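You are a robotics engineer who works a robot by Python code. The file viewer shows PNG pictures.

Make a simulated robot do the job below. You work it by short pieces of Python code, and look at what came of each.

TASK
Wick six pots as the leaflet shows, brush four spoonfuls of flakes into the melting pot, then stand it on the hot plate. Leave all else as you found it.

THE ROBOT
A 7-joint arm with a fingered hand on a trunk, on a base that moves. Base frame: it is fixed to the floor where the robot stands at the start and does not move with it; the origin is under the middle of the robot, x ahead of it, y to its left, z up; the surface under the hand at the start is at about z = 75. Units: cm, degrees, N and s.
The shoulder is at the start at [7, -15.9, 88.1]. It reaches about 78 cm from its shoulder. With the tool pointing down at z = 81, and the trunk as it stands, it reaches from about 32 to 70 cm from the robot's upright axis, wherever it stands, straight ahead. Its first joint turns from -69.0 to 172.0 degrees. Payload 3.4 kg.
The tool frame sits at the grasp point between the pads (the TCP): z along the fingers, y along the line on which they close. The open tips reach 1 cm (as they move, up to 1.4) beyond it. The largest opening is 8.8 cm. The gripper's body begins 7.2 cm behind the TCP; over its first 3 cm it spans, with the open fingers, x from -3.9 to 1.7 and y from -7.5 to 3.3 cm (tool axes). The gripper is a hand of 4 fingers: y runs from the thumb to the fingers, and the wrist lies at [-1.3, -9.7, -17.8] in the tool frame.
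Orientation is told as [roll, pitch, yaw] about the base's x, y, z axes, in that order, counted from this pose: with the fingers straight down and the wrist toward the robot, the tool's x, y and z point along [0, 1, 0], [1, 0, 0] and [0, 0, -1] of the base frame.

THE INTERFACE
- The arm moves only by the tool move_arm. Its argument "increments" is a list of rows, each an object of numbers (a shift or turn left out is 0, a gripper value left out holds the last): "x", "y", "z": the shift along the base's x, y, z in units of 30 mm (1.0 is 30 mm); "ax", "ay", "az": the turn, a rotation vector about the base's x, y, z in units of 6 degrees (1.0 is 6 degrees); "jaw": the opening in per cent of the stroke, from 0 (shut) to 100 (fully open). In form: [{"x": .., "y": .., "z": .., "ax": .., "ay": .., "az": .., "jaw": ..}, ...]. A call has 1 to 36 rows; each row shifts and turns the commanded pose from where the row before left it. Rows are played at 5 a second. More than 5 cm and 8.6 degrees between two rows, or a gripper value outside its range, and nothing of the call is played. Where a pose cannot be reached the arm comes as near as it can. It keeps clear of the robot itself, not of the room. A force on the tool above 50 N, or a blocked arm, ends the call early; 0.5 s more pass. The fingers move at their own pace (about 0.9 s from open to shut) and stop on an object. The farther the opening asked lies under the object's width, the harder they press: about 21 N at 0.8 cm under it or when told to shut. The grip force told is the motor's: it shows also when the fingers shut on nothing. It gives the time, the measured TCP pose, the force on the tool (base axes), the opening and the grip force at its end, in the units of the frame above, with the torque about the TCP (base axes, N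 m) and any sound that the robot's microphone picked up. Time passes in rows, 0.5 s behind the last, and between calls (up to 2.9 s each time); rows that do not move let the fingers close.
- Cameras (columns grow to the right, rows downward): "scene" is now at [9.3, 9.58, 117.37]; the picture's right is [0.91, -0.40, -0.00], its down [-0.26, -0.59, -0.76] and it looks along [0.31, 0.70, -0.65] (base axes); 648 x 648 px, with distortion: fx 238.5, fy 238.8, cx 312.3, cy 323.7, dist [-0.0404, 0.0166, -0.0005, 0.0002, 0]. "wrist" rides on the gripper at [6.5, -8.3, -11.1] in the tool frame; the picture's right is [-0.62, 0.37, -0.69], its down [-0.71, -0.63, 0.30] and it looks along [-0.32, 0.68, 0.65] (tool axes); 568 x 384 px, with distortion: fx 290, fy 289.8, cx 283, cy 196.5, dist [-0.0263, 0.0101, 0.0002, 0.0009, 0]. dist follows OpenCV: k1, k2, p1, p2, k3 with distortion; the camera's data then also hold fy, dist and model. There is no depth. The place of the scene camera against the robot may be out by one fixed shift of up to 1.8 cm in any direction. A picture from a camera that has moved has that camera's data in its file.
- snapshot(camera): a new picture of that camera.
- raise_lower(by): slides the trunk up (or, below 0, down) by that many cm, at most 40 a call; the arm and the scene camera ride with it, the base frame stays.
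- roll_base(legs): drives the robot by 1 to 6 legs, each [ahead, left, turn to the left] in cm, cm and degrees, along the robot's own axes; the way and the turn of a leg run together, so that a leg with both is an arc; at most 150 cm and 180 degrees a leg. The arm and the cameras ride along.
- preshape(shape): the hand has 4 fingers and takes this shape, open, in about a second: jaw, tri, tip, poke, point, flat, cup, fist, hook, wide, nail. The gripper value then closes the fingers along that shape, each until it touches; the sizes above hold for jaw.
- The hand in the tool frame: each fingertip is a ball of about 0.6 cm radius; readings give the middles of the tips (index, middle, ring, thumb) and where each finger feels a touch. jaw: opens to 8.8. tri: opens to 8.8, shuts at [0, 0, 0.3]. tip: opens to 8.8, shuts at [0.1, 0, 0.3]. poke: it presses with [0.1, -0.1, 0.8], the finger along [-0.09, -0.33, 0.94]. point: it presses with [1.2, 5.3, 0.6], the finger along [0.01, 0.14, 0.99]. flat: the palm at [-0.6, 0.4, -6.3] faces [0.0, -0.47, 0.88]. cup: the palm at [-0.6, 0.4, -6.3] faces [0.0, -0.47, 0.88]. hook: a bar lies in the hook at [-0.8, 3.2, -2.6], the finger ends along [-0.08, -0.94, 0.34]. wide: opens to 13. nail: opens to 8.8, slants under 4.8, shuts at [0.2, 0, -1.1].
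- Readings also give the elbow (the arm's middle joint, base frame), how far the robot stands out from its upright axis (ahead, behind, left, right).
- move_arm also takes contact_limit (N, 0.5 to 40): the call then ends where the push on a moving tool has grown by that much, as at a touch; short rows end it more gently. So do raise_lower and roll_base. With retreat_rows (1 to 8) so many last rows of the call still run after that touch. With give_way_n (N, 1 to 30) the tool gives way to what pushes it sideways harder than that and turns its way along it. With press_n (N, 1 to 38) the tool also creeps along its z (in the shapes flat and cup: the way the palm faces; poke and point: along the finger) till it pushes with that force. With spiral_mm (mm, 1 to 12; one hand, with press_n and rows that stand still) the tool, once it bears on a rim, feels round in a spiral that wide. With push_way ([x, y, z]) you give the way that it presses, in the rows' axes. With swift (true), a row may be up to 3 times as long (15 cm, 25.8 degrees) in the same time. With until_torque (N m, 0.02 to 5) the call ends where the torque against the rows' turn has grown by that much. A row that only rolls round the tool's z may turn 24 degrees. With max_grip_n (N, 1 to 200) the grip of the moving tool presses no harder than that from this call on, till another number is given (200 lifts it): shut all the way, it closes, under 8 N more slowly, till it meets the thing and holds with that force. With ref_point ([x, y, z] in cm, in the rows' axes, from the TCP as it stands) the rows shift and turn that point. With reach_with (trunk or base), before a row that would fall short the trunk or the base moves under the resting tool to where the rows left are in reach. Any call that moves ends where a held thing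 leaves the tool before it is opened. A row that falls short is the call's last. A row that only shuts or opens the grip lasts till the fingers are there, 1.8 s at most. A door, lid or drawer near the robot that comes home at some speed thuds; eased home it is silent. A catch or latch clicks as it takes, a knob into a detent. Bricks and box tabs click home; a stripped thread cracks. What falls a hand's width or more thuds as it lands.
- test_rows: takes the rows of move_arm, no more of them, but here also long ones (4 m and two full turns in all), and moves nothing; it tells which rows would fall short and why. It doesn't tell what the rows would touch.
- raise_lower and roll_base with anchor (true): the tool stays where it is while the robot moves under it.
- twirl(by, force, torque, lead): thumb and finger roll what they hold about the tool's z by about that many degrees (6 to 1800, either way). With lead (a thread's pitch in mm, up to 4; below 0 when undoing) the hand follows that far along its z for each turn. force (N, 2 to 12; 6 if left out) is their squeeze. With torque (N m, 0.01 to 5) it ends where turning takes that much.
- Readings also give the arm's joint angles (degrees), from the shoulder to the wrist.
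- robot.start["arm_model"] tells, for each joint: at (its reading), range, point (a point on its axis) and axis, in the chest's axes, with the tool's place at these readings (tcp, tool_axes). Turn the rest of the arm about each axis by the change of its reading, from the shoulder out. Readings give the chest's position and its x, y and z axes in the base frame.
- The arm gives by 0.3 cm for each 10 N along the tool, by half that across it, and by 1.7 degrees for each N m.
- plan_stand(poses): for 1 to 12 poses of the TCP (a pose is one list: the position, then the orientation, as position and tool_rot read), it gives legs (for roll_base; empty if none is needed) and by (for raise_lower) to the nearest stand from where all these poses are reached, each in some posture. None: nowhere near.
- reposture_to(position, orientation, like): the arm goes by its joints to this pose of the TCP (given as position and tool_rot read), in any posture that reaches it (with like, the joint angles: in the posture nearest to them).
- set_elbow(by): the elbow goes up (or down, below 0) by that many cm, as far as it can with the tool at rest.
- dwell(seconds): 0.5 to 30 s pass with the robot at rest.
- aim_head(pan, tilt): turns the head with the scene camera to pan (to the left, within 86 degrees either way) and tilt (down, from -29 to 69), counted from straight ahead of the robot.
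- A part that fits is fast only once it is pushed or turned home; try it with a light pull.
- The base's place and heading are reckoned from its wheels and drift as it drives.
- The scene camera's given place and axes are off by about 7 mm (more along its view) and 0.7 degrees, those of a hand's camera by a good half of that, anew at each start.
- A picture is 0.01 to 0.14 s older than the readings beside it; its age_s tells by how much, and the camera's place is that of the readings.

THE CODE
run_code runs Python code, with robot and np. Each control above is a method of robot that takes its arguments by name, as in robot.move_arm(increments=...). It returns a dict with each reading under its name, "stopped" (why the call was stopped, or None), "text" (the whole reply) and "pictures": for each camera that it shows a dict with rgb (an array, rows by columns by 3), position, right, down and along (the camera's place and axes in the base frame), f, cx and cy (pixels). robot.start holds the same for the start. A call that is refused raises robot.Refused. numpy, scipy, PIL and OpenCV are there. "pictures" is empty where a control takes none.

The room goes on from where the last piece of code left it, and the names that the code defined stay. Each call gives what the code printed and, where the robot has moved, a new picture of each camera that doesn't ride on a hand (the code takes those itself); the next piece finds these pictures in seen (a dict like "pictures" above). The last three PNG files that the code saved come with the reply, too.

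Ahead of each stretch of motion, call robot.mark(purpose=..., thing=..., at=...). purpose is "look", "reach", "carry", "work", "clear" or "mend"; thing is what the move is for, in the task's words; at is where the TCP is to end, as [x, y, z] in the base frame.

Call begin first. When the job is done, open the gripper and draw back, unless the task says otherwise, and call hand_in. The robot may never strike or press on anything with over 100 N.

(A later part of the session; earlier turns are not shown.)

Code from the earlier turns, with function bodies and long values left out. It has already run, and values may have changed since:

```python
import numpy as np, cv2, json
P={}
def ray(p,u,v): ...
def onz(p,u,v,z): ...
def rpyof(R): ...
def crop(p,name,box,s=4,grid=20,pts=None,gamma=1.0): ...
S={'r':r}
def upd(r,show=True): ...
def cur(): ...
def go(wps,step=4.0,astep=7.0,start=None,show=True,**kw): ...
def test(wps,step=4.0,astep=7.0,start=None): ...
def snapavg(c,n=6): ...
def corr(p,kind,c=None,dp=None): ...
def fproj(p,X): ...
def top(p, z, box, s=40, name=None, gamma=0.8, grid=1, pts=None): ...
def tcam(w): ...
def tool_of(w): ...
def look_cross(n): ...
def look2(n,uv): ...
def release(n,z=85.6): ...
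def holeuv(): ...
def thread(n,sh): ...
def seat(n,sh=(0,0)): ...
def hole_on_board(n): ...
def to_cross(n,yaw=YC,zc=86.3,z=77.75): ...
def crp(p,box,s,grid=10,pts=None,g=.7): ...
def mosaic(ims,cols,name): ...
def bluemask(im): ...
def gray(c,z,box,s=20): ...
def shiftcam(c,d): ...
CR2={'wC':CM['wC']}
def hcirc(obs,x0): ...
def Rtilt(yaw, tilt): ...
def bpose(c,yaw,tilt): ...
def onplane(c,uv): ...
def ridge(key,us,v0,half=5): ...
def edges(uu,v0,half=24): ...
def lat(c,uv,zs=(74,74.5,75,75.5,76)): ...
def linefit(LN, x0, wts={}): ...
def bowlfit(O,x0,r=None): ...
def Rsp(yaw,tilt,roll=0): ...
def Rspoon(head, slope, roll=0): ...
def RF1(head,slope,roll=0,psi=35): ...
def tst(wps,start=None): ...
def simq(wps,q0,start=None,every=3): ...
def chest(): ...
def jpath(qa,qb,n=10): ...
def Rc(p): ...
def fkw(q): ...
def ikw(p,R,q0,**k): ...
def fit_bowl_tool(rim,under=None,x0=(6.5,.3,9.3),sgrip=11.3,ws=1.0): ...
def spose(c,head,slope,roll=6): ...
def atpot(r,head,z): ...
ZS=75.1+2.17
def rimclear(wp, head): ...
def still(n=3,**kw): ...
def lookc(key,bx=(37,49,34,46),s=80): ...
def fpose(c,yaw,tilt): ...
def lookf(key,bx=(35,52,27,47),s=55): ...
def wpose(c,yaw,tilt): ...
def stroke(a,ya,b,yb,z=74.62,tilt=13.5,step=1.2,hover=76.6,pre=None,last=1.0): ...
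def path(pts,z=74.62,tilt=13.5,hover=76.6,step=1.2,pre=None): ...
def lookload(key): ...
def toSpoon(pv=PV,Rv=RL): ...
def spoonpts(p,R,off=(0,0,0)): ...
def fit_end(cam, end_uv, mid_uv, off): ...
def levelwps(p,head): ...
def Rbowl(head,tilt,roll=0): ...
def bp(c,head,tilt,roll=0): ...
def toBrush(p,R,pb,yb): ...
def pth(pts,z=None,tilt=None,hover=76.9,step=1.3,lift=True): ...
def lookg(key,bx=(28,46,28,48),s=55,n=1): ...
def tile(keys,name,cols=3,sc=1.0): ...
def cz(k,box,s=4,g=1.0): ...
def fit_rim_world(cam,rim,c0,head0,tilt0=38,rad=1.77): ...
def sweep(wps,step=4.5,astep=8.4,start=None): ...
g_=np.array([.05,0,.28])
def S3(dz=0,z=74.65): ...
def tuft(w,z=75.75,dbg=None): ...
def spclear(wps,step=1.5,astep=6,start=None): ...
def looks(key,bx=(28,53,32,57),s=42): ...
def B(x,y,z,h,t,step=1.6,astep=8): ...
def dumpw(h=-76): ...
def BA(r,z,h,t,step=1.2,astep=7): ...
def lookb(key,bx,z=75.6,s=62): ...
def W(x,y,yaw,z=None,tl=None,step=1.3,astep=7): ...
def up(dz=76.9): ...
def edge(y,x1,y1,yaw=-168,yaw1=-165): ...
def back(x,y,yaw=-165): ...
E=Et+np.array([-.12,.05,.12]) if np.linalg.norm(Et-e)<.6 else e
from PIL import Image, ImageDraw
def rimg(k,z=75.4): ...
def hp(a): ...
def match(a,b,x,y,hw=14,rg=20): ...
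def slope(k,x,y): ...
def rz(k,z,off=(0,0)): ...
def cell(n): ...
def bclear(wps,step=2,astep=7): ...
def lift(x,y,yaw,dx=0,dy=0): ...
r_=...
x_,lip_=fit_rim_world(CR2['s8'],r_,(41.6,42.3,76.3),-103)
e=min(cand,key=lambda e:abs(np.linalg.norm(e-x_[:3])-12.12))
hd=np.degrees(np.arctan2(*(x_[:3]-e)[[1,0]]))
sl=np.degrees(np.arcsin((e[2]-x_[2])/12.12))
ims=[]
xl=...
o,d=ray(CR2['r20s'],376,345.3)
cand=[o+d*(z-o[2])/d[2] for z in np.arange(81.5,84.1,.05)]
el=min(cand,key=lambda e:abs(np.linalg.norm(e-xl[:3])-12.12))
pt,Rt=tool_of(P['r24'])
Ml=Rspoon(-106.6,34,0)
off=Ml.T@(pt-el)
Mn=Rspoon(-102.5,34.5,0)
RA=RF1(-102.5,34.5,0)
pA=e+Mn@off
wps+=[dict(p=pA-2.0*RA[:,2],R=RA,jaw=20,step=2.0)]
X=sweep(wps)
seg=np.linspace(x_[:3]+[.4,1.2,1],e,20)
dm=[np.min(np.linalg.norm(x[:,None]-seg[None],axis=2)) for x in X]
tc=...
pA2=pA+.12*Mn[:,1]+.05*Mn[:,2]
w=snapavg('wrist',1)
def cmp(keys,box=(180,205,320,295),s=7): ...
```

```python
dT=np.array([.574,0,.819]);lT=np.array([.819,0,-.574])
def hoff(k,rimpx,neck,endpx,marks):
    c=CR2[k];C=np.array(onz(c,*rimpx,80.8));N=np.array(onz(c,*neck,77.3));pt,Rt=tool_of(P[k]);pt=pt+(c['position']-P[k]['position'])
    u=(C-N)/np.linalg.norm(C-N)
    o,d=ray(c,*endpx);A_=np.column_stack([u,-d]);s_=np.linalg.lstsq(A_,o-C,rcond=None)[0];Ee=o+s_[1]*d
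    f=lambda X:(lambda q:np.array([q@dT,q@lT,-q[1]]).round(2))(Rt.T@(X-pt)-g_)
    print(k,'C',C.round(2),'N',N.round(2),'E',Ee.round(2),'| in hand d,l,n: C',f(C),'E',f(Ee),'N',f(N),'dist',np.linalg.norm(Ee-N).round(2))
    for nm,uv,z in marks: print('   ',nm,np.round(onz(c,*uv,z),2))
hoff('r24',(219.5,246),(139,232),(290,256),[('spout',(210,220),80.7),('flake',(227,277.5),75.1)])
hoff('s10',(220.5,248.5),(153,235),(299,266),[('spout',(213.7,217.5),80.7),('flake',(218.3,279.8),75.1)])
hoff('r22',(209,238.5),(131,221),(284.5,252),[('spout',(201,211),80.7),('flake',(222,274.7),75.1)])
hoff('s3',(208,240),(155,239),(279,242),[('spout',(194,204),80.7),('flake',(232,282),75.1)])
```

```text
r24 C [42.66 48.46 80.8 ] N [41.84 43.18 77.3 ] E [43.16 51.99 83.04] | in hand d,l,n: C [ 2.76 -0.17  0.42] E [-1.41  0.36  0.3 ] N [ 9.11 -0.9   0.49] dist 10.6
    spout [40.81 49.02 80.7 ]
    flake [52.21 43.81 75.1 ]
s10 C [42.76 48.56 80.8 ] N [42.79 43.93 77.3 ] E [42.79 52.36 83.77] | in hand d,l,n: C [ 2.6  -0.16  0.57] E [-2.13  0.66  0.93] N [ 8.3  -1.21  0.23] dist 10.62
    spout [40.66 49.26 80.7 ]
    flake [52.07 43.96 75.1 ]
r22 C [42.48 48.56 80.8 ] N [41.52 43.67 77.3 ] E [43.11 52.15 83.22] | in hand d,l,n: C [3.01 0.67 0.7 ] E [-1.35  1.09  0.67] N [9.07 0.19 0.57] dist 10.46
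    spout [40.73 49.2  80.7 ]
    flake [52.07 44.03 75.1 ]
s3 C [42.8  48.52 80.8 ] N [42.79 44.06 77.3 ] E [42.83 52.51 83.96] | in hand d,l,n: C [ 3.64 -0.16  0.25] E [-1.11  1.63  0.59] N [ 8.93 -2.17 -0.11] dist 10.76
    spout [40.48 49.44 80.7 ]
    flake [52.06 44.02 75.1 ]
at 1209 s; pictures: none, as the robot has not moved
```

```python
p,R=cur();Mn=Rspoon(-100,34.5,0);RA=RF1(-100,34.5,0)
p1=pA2+.2*Mn[:,1]+.25*Mn[:,2]-.3*Mn[:,0]+(p-pA2)*.5
go([dict(p=p1,R=RA,jaw=17,n=2)],show=False)
w=snapavg('wrist',1);P['s11']=w;CR2['s11']=corr(w,'w');print(S['r']['position'],S['r'].get('touch'),p1)
cmp(['r24','s11'],(80,190,320,290),5)
```

```text
[43.26, 51.14, 82.47] None [43.27 51.15 82.48]
at 1213 s; pictures: scene, t.png, a.png
```

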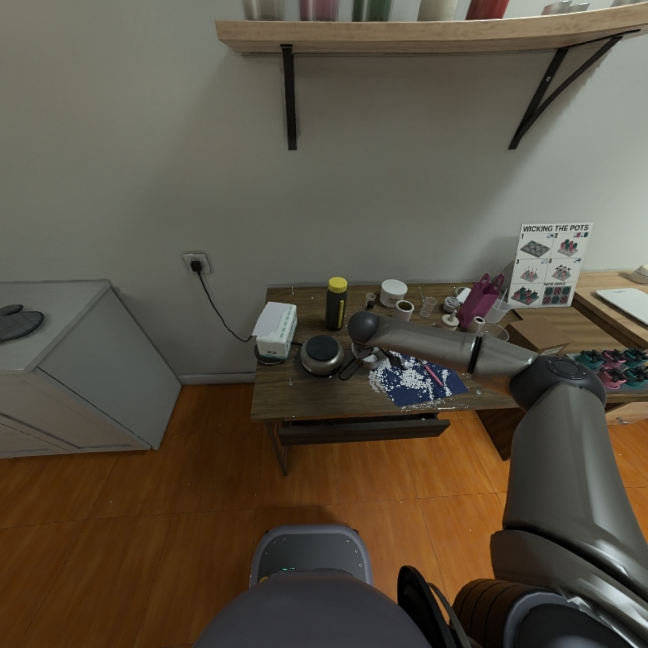

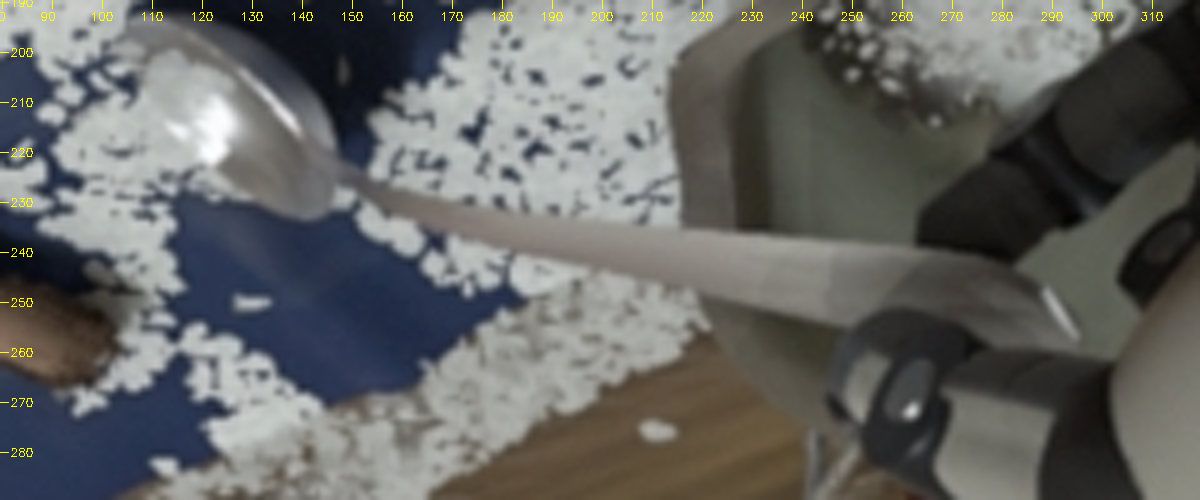

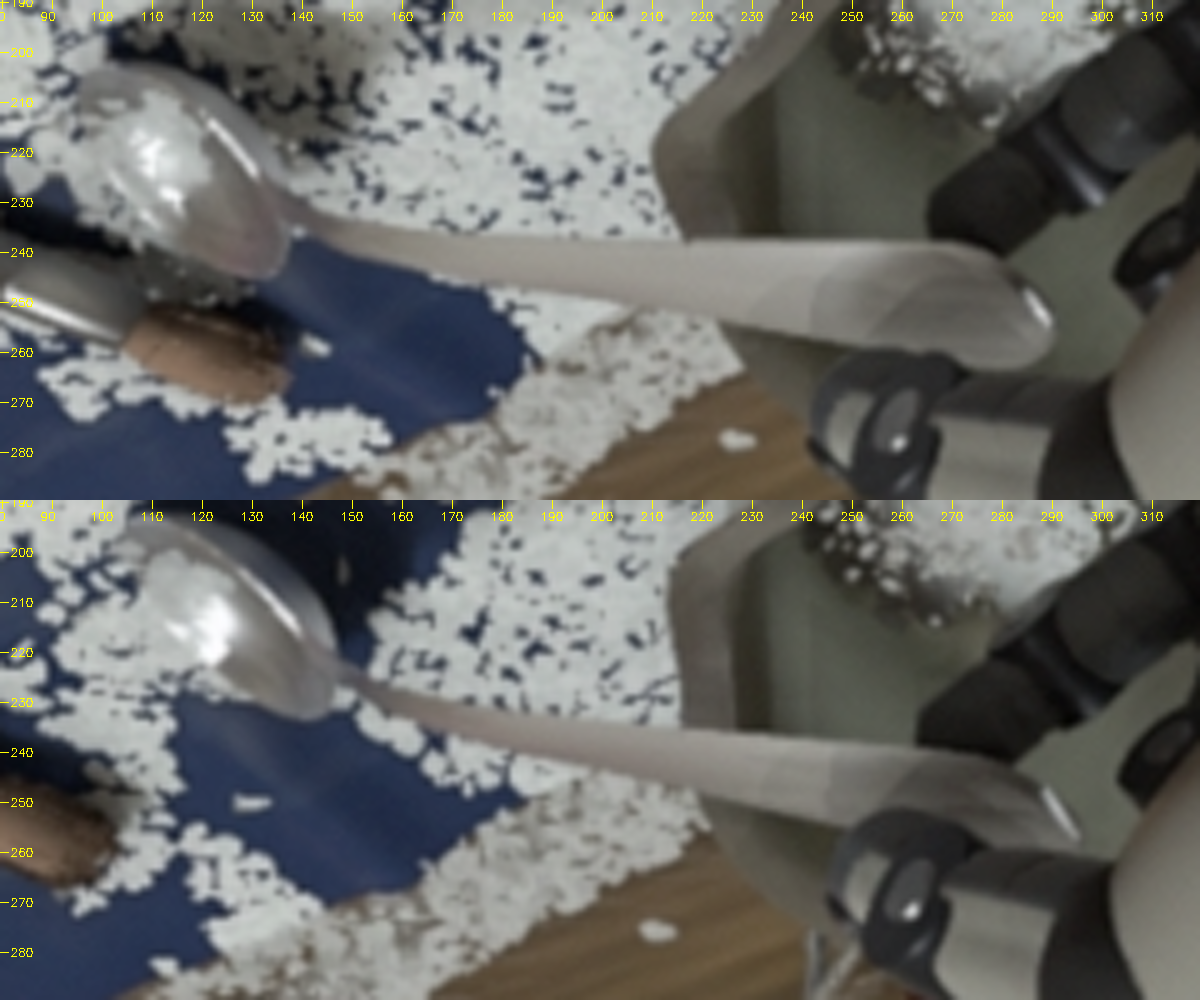

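```python
p,R=cur()
r=go([dict(p=p,R=R,jaw=12),dict(p=p,R=R,jaw=6),dict(p=p,R=R,jaw=0)],max_grip_n=14)
w=snapavg('wrist',1);P['s12']=w;CR2['s12']=corr(w,'w')
cmp(['r25','s12'],(80,180,320,290),5)
crop(w,'b.png',(80,175,170,255),12,10,None,1.0)
```

```text
stopped: None | t=1217.9 position=[43.25, 51.14, 82.46] tool_rot=[-34.7, 55.5, 80.2] wrist_force=[0.1, 1.0, -0.2] torque=[-0.01, 0.0, 0.02] gripper_width=0.37 finger_force=14.0
    mean force: [-0.11, -0.17, 0.21]
    touch: [[0.14, 0.02, 0.13], -, -, [0.08, -0.1, 0.1]]
    joint angles: [90.0, 43.0, 76.1, 97.6, 57.4, 76.8, 135.2]
    elbow: [16.47, 38.72, 106.27]
    joints allow a turn about the tool's z of: [70.0, -330.0]
at 1218 s; pictures: scene, t.png, a.png, b.png
```

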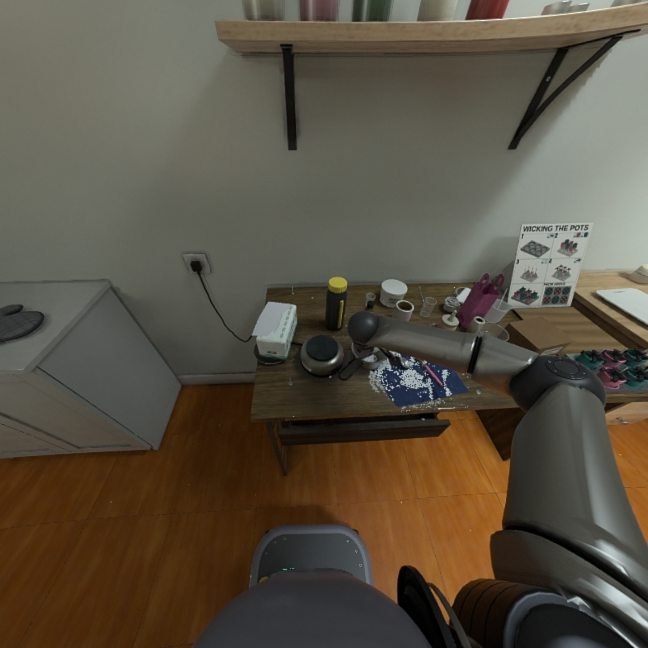

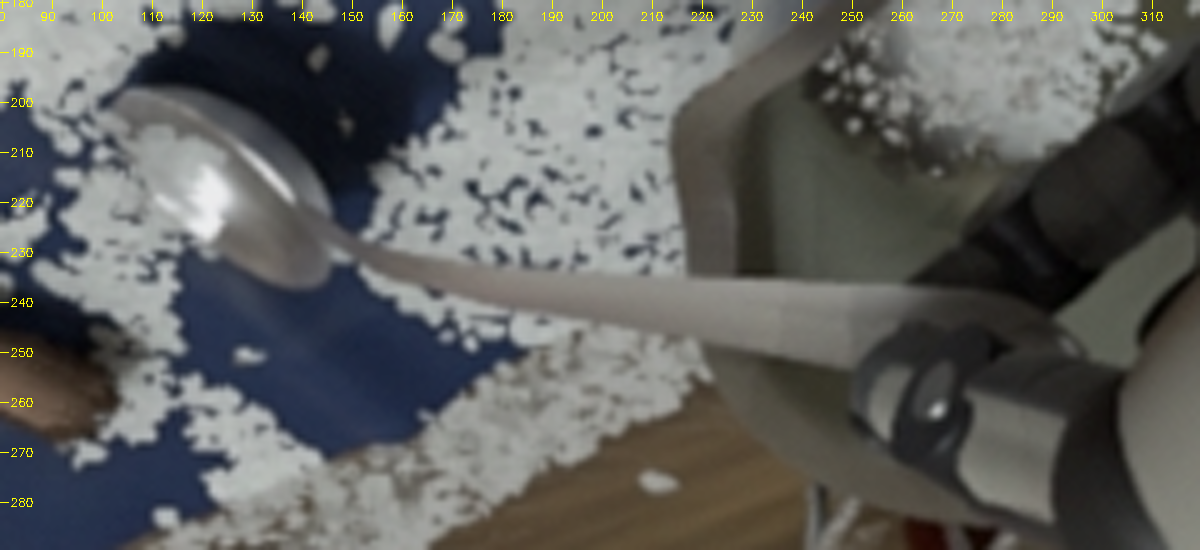

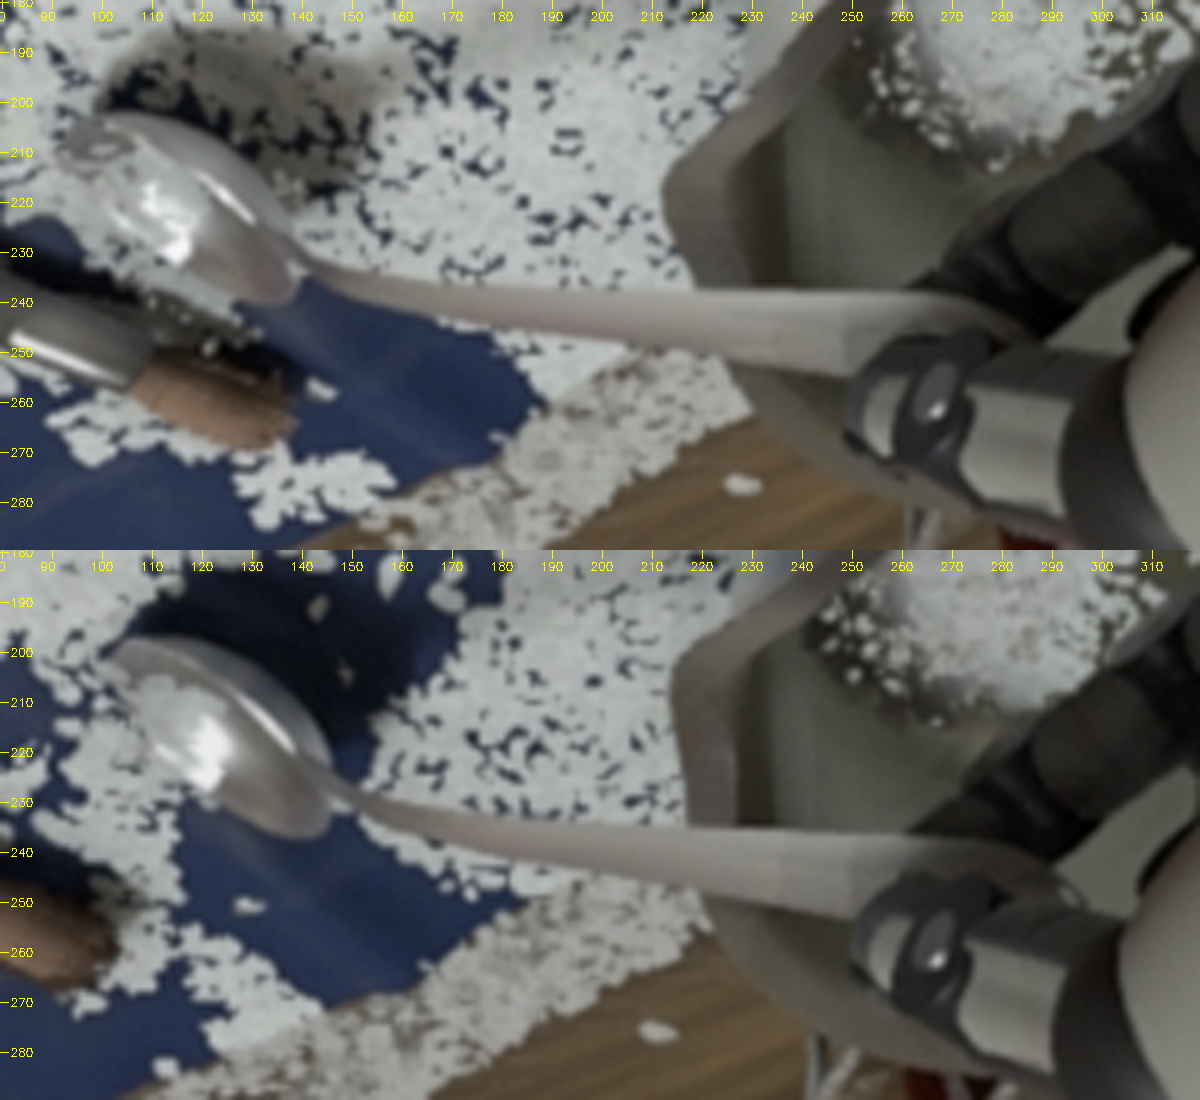

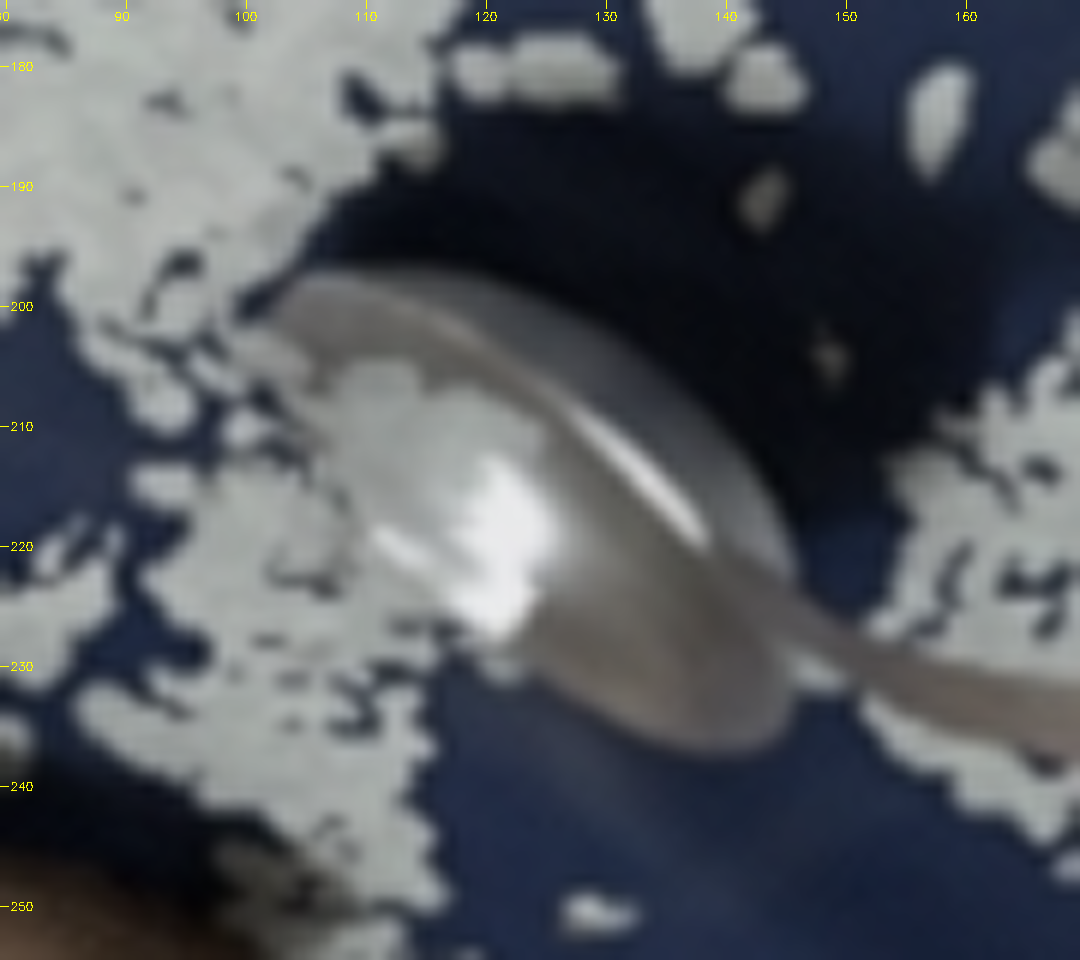

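```python
c_,n_=fit_bowl_tool([(102.3,201.5),(105,197.7),(111,198.5),(119,203),(128,209.5),(137,218.5),(143,226),(145.7,232),(143.5,236),(138,237.3),(130,234.7),(122,229.5),(112,220),(105.5,210)],sgrip=10.65)
SP=dict(cb=c_,nb=n_)
p,R=cur();cs=p+R@(SP['cb']+1.25*SP['nb']);print(cs,R@n_)
wps=[dict(**bp(cs+[0,-.1,1.5],-100,33),step=1,astep=5),dict(**bp(cs+[-.8,.2,4.9],-94,24),step=1.7,astep=6),B(36.5,44.5,82.3,-78,26,2.2),B(34.3,45.9,79.3,-72,36,2)]
o=spclear(wps)
t=test(wps)
if 'every row' in t['text'] and o[3:,:3].min()>.2:
    robot.mark(purpose='carry',thing='spoon (to the back of the flakes)',at=list(map(float,wps[-1]['p'])))
    go(wps);looks('s13',(27,52,32,57))
```

```text
centre [5.59 0.11 9.38] normal [ 0.04 -1.    0.05] rms 0.42597889166641595 dist 10.665171946893706
[42.33 41.47 77.18] [-0.11 -0.61  0.79]
handle [-0.2  0.2  1.2  2.2  2.2  2.6  3.4  4.4  5.1  6.2]
bowl [5.2 5.2 4.8 4.6 4.2 3.8 3.7 3.9 4.3 5.2]
hand [1.6 1.9 1.8 2.2 2.3 2.8 3.4 3.8 4.2 5.1] zmin 81.0
10 every row is in reach
fingertips at the last pose, as now bent (base frame): [[31.0, 55.2, 83.9], [28.1, 58.3, 87.0], [28.7, 59.4, 87.8], [31.3, 55.0, 84.7]]
stopped: None | t=1223.9 position=[30.95, 55.42, 84.45] tool_rot=[-30.7, 57.7, 108.5] wrist_force=[-0.5, 0.4, 0.1] torque=[0.03, 0.02, 0.0] gripper_width=0.37 finger_force=14.5
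    touch: [[0.09, 0.0, 0.14], -, -, [0.13, -0.07, 0.14]]
    joint angles: [94.2, 57.4, 72.3, 134.1, 52.2, 79.8, 130.1]
    elbow: [11.15, 33.77, 107.67]
    joints allow a turn about the tool's z of: [50.0, -200.0]
at 1224 s; pictures: scene, a.png, b.png, c.png
```

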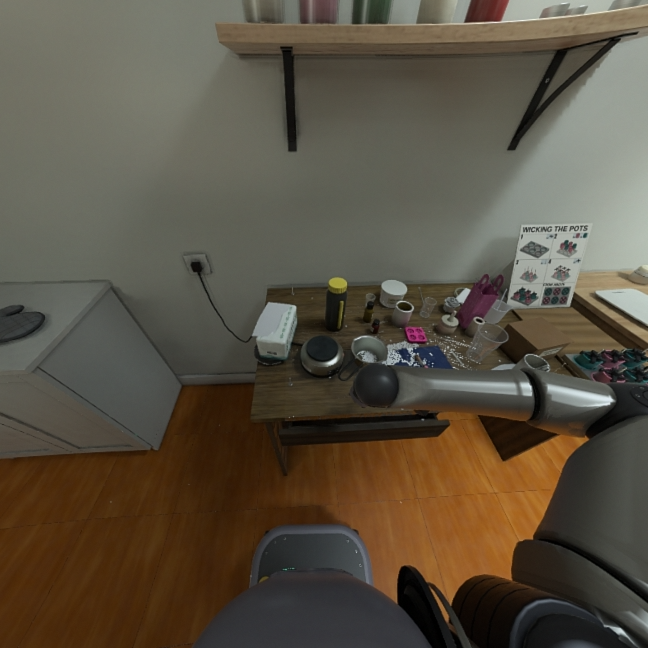

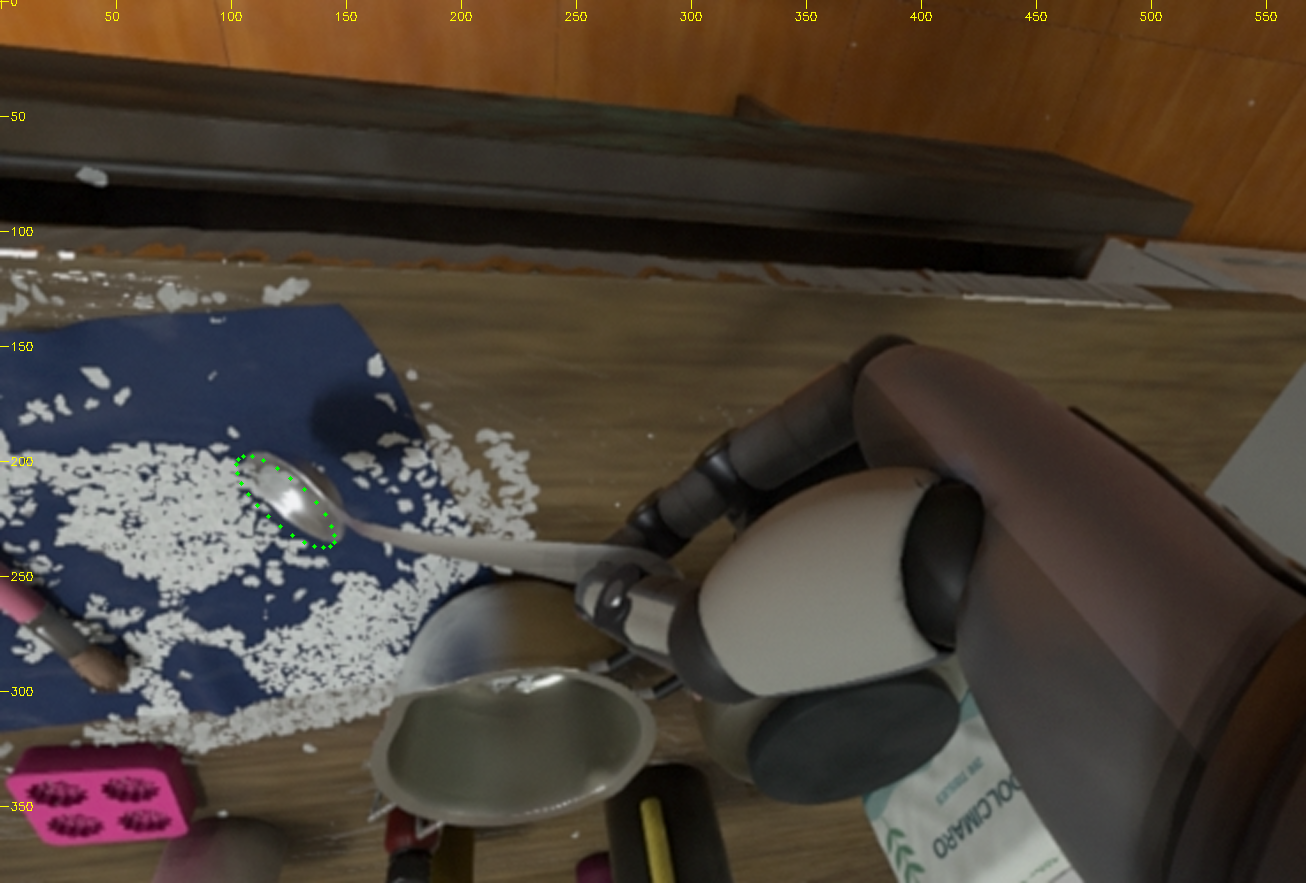

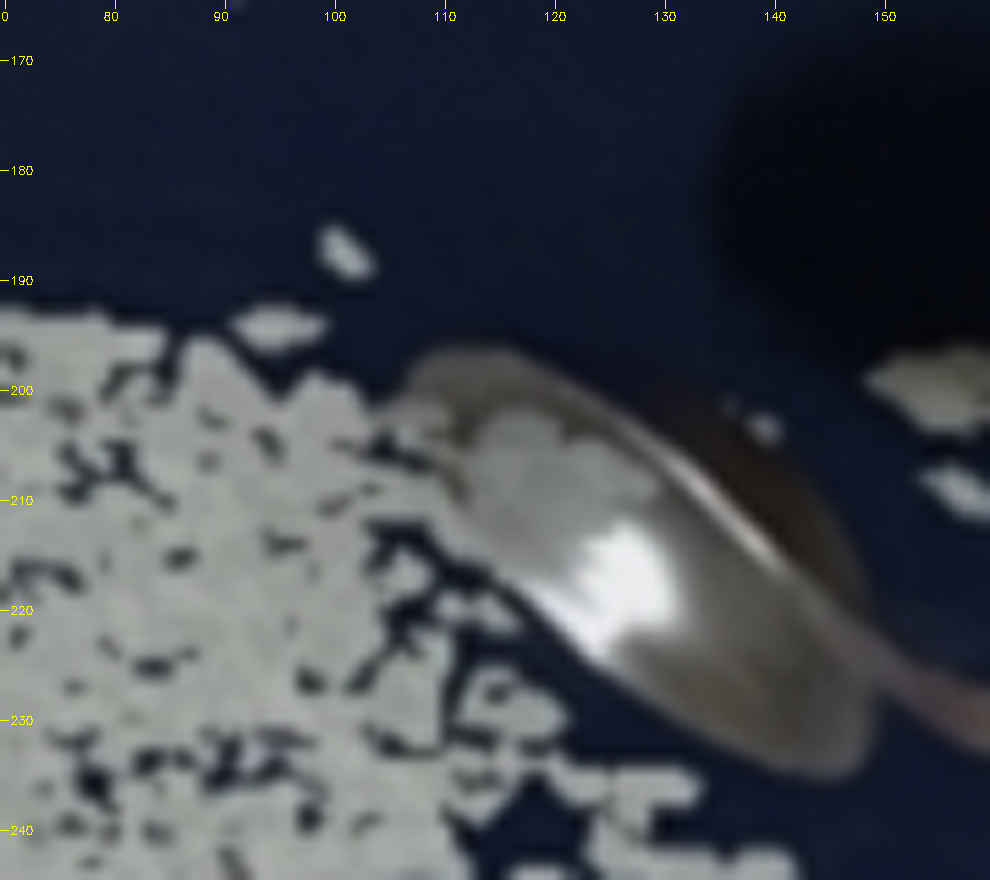

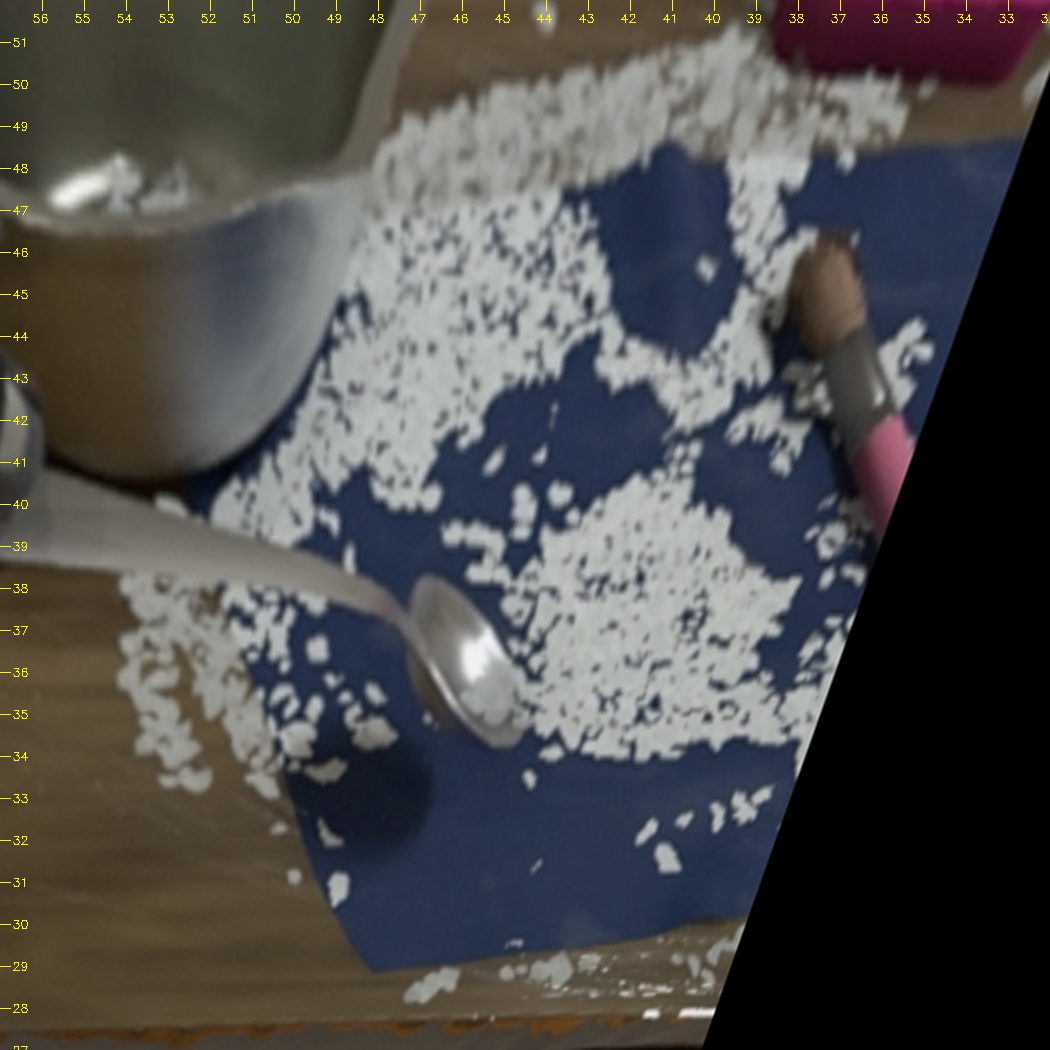

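```python
SPh=dict(SP);zc=ZS-.3
def ending(x,y,h,hl=None):
    # (x,y): point of the brush's near side; h: heading
    hl=h if hl is None else hl
    d=np.array([np.cos(np.radians(h)),np.sin(np.radians(h))]);q=lambda s:np.array([x,y])-s*d
    return [B(*q(2.0),zc,h,48,1.6),B(*q(.4),zc,h,47,.9),B(*q(.55),zc,(2*h+hl)/3,37,1,6),B(*q(.95),zc+.15,hl,24,2,7),B(*q(1.5),79.2,hl,10,2,7.5),B(*q(1.9),82.2,hl,-2,2.5,8)]
wps=[B(34.7,46.2,ZS+.6,-76,46,1.5),B(34.8,46.0,zc,-77,48,.6),B(35.7,41.2,zc,-78,48,2)]+ending(37.2,35.85,-73)
o=spclear(wps)
t=test(wps)
if 'every row' in t['text'] and o[:,:3].min()>.6 and o[:,3].min()>75.3:
    robot.mark(purpose='work',thing='fill the spoon with the brushed flakes against the brush',at=list(map(float,wps[-1]['p'])))
    go(wps);looks('l7',(28,53,29,54))
    crop(P['l7'],'b.png',(85,170,175,250),11,10,None,1.2)
```

```text
handle [6.1 5.6 5.6 5.5 5.5 5.4 5.6 5.9 6.4 6.9 7.1 7.4 7.1 6.8 6.6 6.3 6.2 6.2 6.2 6.2 6.1]
bowl [ 5.3  5.3  5.5  5.7  6.2  6.8  7.8  8.5  9.3 10.1 10.7 11.3 11.4 11.4 11.4 11.4 11.3 10.9 10.5 10.3 10.1]
hand [5.2 5.1 4.9 4.8 5.3 5.7 5.7 5.8 6.  6.4 6.6 6.7 6.5 6.3 6.1 5.9 6.  6.  6.1 6.  5.9] zmin 75.9
21 every row is in reach
fingertips at the last pose, as now bent (base frame): [[33.6, 47.6, 79.6], [30.4, 51.7, 79.7], [30.9, 53.2, 79.7], [33.7, 47.8, 80.5]]
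stopped: None | t=1232.1 position=[33.52, 48.01, 79.92] tool_rot=[142.1, 84.6, -79.9] wrist_force=[0.1, 0.0, -0.2] torque=[0.04, 0.0, -0.02] gripper_width=0.31 finger_force=14.2
    touch: [[0.41, -0.02, 0.18], -, -, [0.2, -0.08, 0.13]]
    joint angles: [82.3, 46.5, 59.0, 120.6, 20.0, 100.3, 128.7]
    elbow: [14.43, 36.66, 102.78]
    joints allow a turn about the tool's z of: [60.0, -140.0]
at 1232 s; pictures: scene, a.png, c.png, b.png
```

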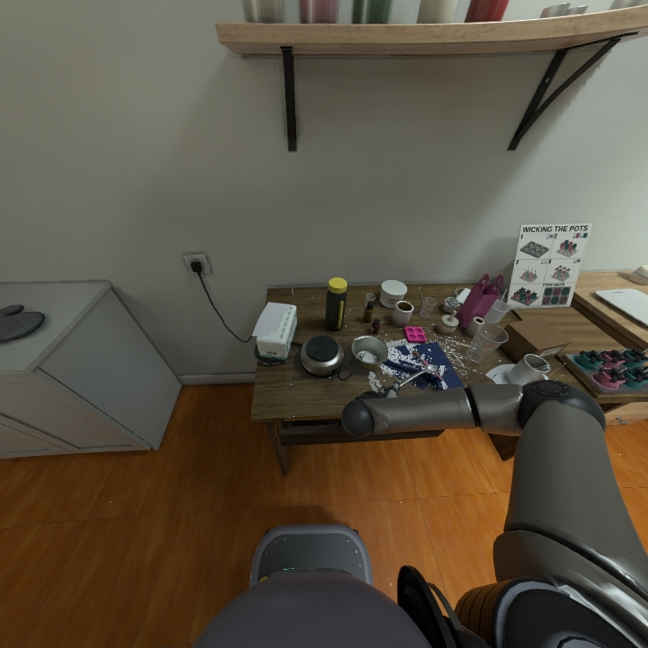

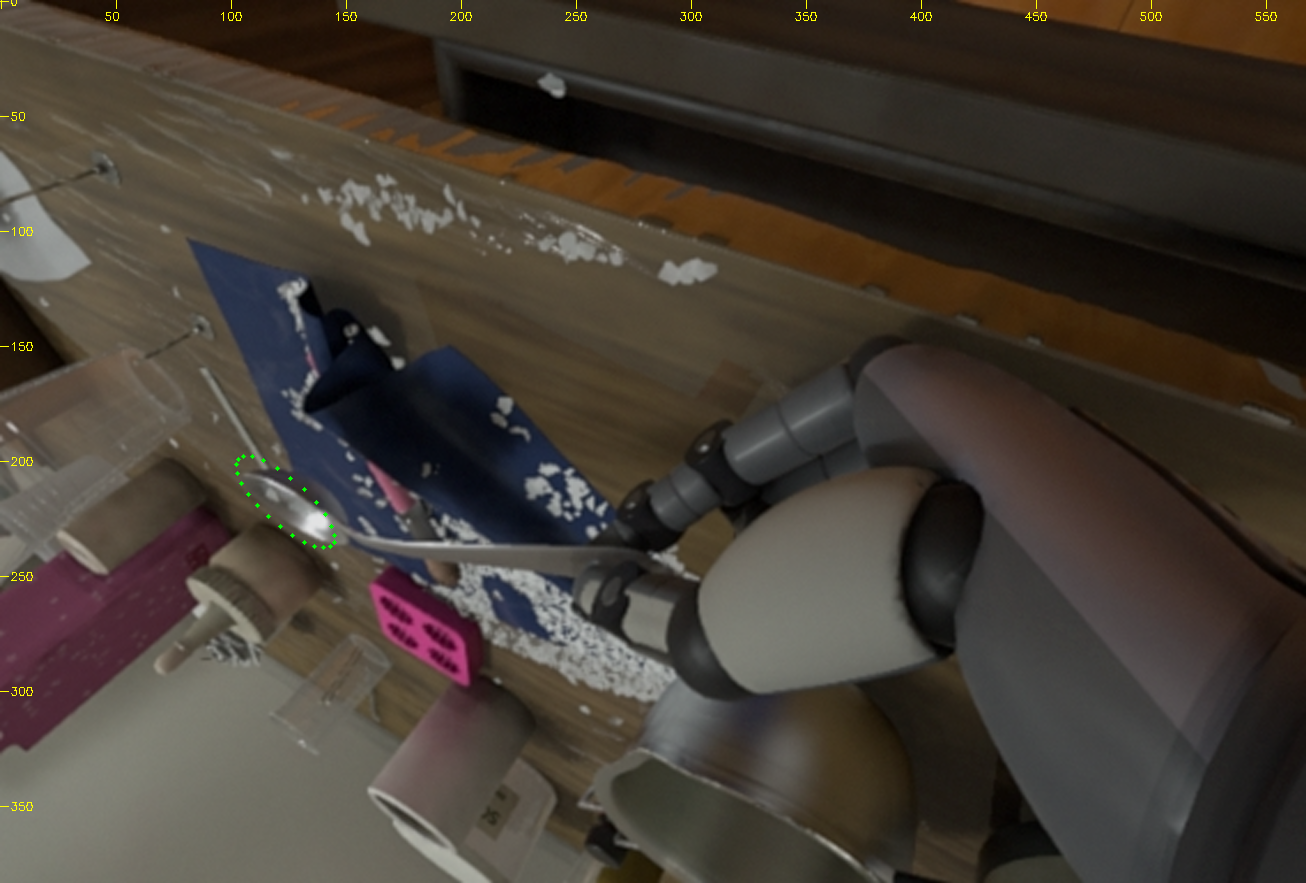

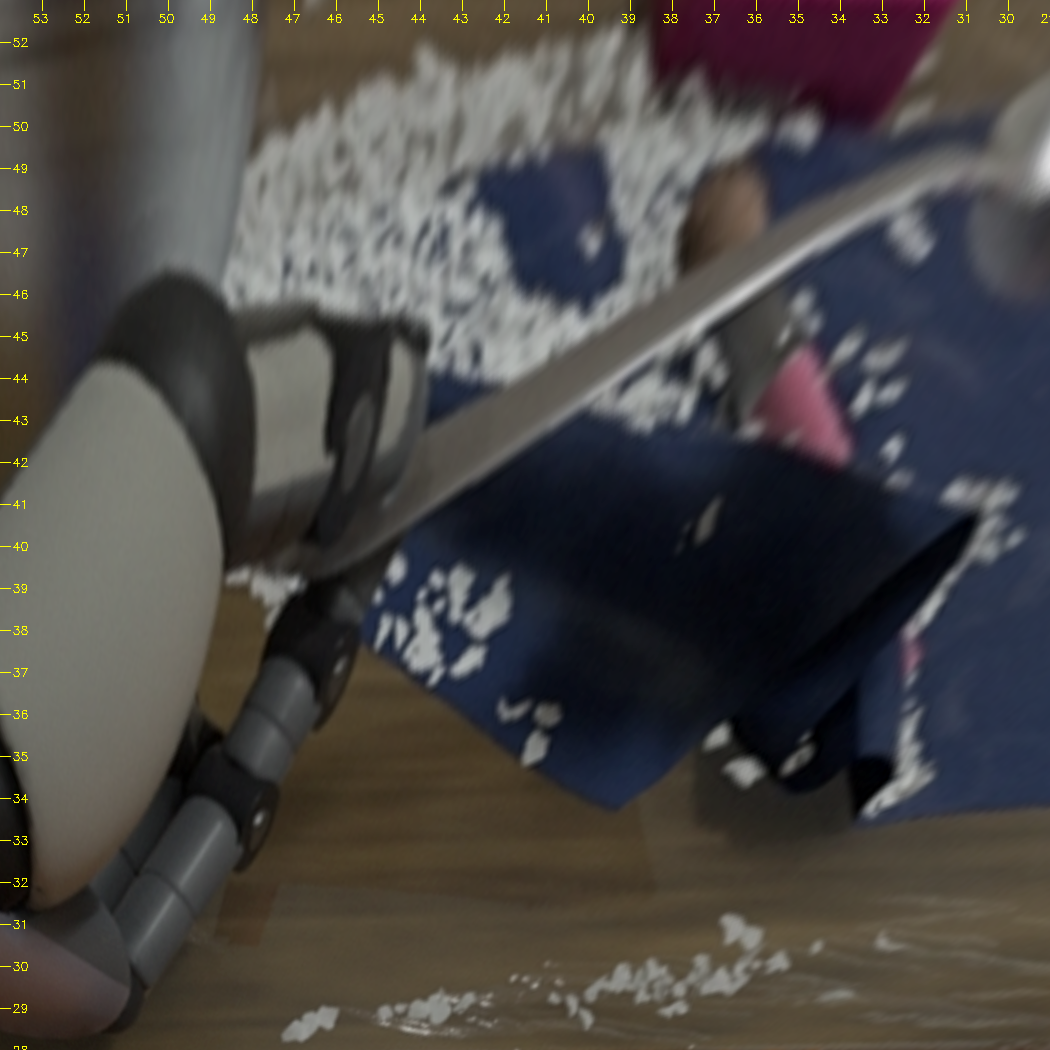

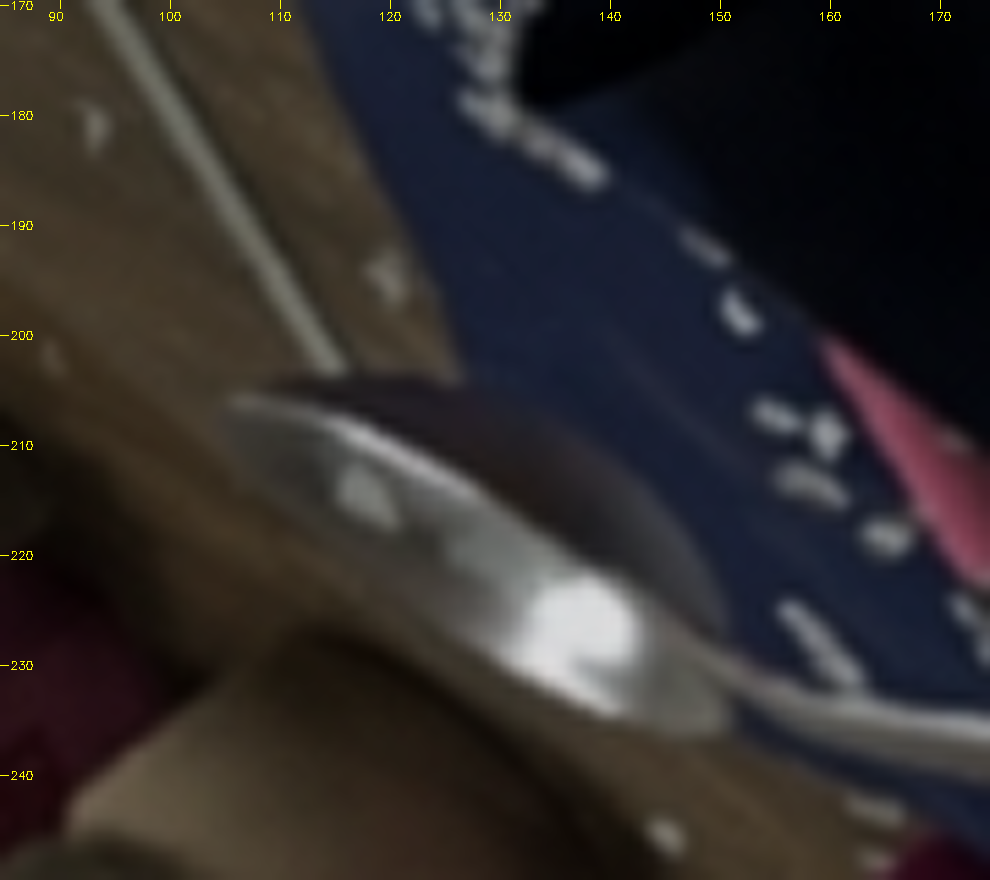

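```python
crop(P['l7'],'a.png',(60,80,320,320),5,10,None,.6)
s=snapavg('scene',1);P['l7s']=s;CR2['l7s']=corr(s,'s')
crop(s,'b.png',(350,325,480,410),10,10,None,.7)
top(CR2['l7s'],75.2,(27,54,24,58),32,'c.png',.7)
```

```text
at 1235 s; pictures: a.png, b.png, c.png
```

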